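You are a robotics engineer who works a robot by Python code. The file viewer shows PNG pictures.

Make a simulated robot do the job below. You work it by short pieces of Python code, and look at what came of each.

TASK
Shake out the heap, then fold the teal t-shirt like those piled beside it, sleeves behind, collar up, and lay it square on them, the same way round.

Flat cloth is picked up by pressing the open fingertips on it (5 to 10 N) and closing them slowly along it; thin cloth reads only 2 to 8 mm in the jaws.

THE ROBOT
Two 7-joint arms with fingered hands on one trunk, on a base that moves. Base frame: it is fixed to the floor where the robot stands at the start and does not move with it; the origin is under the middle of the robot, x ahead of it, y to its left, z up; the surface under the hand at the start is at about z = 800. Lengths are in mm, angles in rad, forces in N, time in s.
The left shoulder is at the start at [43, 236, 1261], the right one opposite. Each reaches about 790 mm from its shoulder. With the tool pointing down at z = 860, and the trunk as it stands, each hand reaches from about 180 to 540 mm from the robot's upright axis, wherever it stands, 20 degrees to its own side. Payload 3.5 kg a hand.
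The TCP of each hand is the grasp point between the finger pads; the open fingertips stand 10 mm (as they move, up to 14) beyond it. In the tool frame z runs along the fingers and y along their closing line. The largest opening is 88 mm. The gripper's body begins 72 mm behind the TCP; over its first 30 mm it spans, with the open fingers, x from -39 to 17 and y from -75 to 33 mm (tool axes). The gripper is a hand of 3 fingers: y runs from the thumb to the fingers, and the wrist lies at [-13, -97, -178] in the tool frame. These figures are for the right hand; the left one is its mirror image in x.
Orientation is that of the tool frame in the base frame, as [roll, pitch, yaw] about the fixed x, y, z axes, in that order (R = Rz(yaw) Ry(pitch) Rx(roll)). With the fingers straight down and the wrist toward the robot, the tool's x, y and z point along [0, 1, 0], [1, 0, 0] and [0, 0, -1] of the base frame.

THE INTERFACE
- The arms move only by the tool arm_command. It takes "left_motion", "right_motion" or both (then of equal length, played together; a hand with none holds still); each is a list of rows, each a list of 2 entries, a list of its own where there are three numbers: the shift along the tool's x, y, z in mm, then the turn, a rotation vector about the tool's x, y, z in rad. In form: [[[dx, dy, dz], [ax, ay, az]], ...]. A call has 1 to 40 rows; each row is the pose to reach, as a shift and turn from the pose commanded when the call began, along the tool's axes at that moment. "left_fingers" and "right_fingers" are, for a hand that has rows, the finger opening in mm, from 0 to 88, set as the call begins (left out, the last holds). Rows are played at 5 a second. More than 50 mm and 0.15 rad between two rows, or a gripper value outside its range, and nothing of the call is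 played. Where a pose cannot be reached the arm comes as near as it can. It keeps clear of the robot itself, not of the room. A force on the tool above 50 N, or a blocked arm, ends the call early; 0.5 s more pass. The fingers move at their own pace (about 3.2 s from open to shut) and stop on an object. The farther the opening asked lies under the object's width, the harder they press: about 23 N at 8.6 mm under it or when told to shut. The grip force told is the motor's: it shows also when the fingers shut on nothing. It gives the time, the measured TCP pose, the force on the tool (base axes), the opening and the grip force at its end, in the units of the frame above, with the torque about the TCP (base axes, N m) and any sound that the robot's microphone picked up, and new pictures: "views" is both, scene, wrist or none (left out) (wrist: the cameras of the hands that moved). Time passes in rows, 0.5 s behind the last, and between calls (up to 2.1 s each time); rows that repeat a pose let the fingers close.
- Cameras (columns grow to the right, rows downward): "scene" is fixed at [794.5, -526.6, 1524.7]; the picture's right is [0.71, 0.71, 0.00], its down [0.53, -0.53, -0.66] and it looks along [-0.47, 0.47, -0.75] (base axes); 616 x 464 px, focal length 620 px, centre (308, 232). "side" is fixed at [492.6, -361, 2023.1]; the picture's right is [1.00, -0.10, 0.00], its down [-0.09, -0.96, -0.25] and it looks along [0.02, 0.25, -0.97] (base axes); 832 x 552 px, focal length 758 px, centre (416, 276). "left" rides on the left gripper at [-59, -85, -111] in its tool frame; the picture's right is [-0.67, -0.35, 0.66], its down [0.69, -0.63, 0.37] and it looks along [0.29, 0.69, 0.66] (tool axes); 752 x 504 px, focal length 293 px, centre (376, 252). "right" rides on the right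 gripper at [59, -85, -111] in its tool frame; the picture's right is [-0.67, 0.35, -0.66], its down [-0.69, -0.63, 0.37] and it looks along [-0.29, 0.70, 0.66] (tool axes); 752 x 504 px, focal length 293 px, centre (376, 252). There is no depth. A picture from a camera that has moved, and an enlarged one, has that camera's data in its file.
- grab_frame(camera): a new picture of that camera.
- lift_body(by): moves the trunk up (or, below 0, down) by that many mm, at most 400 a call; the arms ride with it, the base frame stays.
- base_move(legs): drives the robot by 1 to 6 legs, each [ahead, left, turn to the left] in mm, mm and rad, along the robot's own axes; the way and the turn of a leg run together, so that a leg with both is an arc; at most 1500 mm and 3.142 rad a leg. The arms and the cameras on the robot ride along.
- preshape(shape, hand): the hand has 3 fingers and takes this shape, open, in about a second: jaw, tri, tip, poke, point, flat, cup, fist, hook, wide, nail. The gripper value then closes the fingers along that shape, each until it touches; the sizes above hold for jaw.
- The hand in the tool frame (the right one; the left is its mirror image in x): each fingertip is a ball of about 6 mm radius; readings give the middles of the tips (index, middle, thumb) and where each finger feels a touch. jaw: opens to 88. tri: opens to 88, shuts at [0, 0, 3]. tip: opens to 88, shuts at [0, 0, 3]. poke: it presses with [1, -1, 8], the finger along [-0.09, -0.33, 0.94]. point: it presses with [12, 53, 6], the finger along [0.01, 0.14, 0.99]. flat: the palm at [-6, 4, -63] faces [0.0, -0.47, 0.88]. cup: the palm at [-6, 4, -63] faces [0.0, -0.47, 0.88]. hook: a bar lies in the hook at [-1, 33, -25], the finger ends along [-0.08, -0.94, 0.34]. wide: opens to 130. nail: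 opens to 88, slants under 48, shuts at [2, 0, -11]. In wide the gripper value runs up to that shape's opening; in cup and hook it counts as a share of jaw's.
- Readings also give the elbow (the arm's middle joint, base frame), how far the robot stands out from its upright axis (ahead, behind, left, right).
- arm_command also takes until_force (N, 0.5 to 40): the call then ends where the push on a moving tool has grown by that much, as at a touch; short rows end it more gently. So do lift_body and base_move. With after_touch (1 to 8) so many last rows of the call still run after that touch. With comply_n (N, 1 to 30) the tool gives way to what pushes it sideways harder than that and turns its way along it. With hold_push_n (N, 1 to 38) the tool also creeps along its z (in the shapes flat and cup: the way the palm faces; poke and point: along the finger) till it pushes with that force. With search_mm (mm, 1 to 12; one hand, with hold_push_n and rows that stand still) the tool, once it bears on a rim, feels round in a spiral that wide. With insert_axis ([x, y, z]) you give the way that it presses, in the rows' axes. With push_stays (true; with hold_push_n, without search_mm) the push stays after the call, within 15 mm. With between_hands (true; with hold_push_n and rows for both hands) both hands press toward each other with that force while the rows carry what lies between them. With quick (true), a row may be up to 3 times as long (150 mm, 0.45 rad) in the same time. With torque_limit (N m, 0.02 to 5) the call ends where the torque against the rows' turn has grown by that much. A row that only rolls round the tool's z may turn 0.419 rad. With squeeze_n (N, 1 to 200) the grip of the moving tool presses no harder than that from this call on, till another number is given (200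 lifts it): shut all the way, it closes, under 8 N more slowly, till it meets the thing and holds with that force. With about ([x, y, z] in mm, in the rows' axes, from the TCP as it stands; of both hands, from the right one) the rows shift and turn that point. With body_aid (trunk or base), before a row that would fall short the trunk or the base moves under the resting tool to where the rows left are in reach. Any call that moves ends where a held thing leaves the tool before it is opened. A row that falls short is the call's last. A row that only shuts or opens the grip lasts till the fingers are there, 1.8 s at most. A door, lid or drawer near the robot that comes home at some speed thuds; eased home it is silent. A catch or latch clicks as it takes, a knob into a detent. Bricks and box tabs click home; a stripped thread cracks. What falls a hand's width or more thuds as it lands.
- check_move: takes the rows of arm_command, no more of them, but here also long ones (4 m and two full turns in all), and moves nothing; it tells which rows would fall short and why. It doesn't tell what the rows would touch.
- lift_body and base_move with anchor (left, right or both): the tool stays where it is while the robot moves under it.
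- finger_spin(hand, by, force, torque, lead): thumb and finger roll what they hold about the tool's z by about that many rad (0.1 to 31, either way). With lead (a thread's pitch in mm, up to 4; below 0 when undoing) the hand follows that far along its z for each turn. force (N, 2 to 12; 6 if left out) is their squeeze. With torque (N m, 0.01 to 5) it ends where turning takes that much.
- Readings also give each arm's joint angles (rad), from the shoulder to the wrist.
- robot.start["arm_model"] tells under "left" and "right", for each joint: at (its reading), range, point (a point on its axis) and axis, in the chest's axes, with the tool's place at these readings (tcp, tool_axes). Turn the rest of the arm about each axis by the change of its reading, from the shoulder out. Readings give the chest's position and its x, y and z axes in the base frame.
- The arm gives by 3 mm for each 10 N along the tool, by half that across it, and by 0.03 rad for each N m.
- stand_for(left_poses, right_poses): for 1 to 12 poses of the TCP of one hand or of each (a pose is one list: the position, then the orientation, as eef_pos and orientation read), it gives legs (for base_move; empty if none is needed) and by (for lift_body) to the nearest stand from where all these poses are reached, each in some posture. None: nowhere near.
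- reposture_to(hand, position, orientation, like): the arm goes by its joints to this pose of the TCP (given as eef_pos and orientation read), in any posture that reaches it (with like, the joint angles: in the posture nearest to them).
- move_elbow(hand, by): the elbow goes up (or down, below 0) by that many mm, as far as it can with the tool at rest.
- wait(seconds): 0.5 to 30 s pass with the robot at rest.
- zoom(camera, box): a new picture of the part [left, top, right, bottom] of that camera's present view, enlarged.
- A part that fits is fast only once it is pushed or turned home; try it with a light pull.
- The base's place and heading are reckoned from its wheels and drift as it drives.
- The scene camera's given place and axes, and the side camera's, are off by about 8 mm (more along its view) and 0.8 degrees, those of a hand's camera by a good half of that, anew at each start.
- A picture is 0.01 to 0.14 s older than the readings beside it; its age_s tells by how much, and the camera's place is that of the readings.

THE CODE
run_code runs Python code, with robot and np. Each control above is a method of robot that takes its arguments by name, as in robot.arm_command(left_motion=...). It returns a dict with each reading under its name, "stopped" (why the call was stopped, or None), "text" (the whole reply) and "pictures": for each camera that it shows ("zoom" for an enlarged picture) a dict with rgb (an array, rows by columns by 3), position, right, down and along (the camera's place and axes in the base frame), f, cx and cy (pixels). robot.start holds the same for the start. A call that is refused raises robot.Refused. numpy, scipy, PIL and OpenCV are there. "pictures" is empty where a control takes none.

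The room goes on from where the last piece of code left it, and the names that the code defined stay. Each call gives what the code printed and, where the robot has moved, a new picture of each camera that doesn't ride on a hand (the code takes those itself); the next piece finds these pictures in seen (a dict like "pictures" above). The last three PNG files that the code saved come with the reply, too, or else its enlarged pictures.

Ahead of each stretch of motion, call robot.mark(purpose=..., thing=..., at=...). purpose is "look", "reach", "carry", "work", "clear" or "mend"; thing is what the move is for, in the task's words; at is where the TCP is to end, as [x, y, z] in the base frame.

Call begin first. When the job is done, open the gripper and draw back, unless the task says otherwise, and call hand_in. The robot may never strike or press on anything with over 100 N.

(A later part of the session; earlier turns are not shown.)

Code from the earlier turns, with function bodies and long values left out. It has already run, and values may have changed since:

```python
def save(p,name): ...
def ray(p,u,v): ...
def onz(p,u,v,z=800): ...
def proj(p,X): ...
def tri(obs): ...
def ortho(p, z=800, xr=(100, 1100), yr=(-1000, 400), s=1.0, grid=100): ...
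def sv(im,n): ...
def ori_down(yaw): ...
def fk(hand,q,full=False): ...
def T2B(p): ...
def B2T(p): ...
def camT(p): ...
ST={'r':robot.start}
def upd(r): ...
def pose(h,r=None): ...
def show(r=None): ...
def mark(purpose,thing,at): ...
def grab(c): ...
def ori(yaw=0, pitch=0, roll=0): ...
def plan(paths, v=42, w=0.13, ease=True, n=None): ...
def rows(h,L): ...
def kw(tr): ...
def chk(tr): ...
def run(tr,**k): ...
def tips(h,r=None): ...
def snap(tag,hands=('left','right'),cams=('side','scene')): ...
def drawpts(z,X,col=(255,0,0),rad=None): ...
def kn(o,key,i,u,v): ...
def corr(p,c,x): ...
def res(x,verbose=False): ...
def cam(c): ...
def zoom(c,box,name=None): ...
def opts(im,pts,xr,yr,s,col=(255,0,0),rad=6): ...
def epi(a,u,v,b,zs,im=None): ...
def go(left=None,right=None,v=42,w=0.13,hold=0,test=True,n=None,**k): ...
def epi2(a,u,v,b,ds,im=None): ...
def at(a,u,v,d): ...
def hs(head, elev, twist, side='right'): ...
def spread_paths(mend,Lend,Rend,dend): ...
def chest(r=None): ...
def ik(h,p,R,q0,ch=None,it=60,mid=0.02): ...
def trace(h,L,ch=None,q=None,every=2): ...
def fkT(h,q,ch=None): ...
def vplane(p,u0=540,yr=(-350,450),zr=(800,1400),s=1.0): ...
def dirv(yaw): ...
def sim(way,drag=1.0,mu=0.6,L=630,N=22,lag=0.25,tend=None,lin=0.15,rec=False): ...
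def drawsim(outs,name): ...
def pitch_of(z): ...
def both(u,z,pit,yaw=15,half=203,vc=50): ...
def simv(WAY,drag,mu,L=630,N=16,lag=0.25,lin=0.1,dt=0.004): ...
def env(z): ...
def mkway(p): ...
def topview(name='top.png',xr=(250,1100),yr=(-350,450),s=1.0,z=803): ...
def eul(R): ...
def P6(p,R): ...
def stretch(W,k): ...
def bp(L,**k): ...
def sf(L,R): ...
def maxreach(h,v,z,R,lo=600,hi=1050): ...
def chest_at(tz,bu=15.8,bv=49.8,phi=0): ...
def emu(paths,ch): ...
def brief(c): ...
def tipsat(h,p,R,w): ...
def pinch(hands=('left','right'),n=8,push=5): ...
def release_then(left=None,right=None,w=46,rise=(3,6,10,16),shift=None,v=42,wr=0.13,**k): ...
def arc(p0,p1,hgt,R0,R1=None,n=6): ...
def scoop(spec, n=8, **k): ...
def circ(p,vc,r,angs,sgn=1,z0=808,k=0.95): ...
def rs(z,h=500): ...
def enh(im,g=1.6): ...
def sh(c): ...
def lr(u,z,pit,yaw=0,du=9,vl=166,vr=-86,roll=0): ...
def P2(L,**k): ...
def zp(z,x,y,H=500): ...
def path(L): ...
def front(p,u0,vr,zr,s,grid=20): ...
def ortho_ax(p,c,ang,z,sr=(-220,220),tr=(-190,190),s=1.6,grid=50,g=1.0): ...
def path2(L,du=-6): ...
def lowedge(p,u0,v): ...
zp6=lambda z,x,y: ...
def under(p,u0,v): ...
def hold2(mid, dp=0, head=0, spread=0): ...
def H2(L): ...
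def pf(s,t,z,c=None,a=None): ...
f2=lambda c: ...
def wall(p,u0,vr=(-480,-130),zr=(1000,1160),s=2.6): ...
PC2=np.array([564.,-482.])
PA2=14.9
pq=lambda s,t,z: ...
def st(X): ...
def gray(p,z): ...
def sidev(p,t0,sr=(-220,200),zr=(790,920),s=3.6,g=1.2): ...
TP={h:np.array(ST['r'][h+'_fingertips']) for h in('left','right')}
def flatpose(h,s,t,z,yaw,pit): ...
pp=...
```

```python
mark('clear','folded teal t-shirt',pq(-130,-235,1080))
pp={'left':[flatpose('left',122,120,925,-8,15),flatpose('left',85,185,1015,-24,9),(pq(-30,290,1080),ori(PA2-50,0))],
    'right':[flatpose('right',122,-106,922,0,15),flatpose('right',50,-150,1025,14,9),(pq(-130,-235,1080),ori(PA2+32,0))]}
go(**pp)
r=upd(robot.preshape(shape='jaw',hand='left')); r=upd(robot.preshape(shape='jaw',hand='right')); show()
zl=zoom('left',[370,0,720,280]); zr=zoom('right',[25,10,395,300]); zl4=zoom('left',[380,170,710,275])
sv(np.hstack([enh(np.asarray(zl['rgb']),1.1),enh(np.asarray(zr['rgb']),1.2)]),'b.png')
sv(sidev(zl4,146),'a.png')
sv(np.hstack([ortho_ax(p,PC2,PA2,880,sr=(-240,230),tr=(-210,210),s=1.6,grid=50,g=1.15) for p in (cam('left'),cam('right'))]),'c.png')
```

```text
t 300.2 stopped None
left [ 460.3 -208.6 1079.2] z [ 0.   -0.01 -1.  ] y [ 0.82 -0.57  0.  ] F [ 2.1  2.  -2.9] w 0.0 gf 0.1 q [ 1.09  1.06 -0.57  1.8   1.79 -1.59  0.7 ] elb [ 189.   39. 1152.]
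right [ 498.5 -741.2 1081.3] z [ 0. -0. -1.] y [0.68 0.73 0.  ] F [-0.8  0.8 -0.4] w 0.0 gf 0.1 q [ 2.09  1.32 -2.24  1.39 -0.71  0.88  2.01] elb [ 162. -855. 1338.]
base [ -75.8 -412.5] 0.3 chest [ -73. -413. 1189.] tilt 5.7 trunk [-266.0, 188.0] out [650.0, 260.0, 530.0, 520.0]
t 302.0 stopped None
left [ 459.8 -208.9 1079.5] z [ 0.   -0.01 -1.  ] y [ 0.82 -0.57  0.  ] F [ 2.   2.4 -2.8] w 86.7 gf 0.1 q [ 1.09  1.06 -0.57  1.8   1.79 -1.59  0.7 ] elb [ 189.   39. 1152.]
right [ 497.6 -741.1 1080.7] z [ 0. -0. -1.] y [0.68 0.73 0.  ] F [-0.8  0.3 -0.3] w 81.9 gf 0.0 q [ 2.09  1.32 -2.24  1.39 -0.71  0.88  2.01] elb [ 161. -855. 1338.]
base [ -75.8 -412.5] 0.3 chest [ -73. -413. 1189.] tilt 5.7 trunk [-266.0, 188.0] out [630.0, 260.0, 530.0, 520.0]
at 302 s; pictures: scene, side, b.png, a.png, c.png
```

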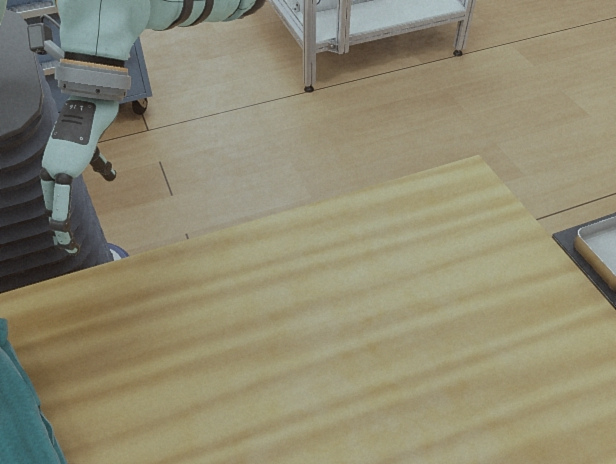

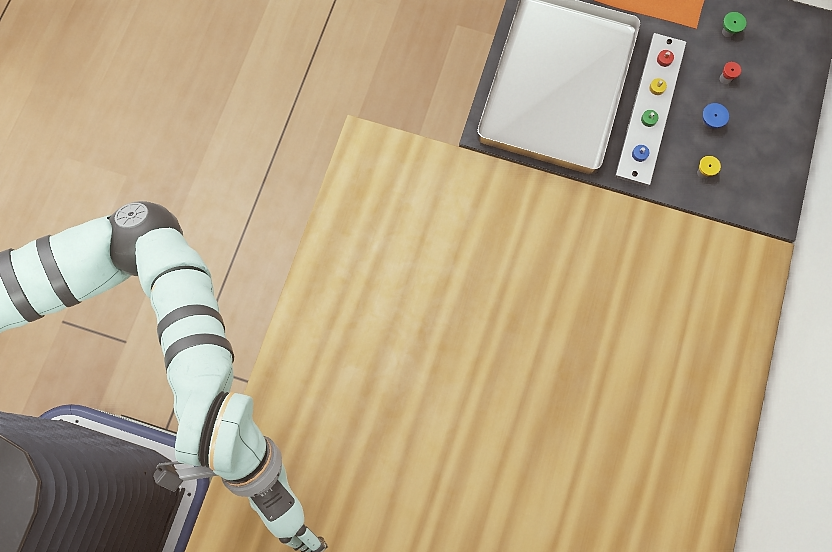

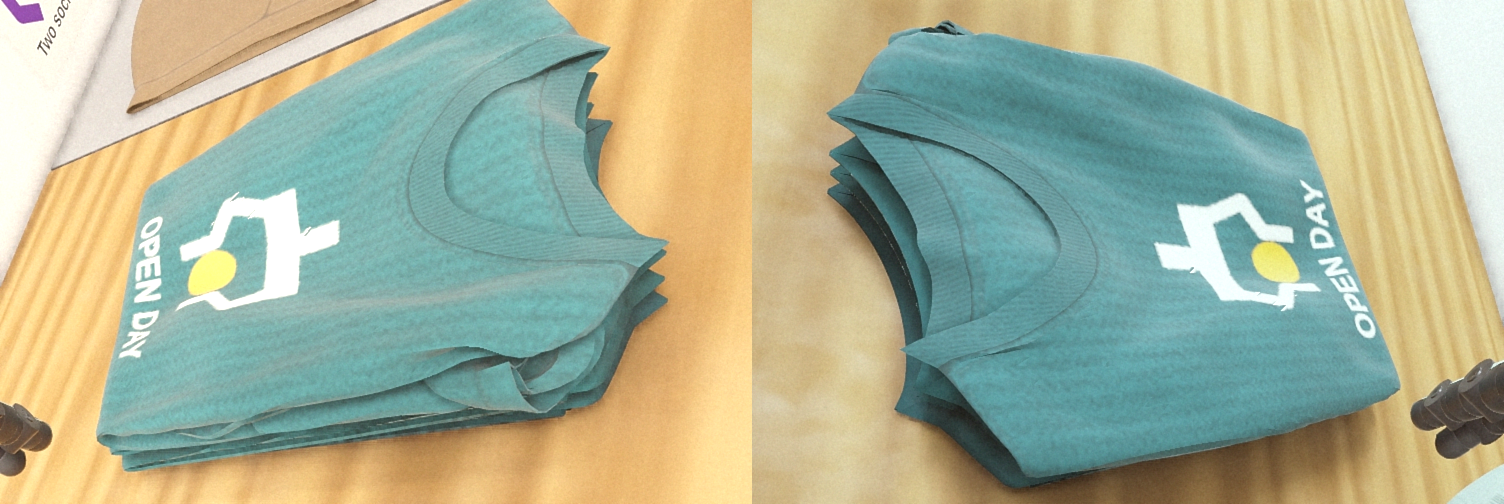

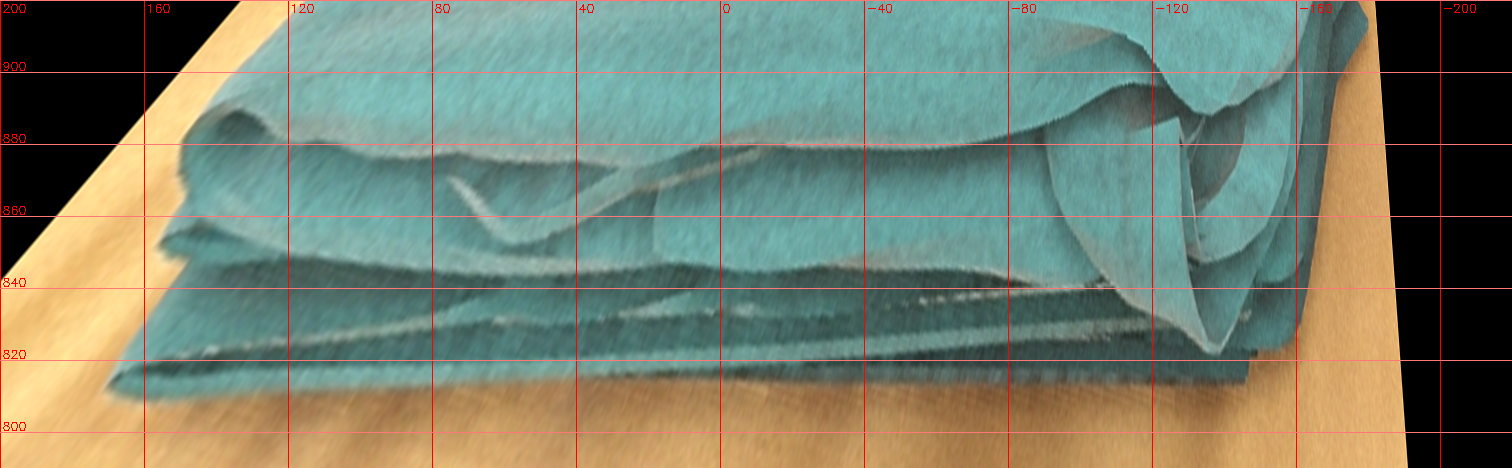

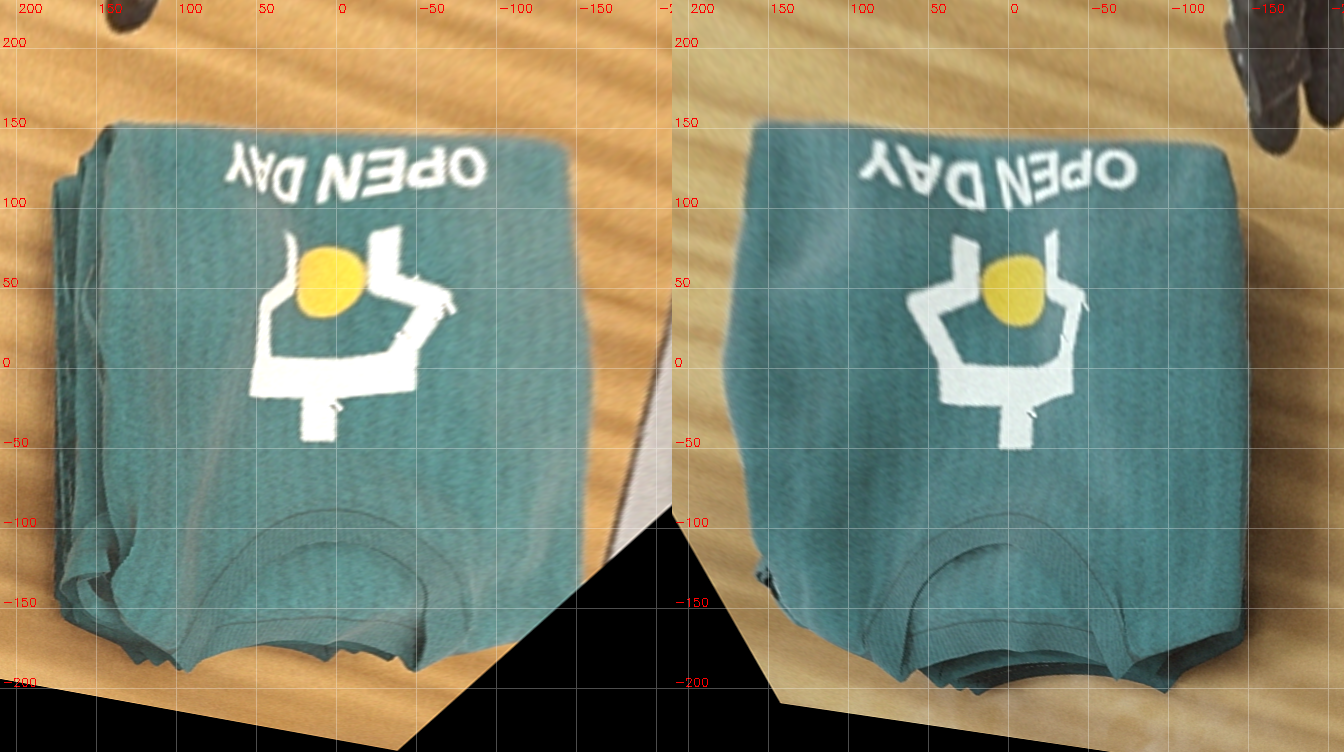

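Request:
hand_in()

```text
Handed in.
```

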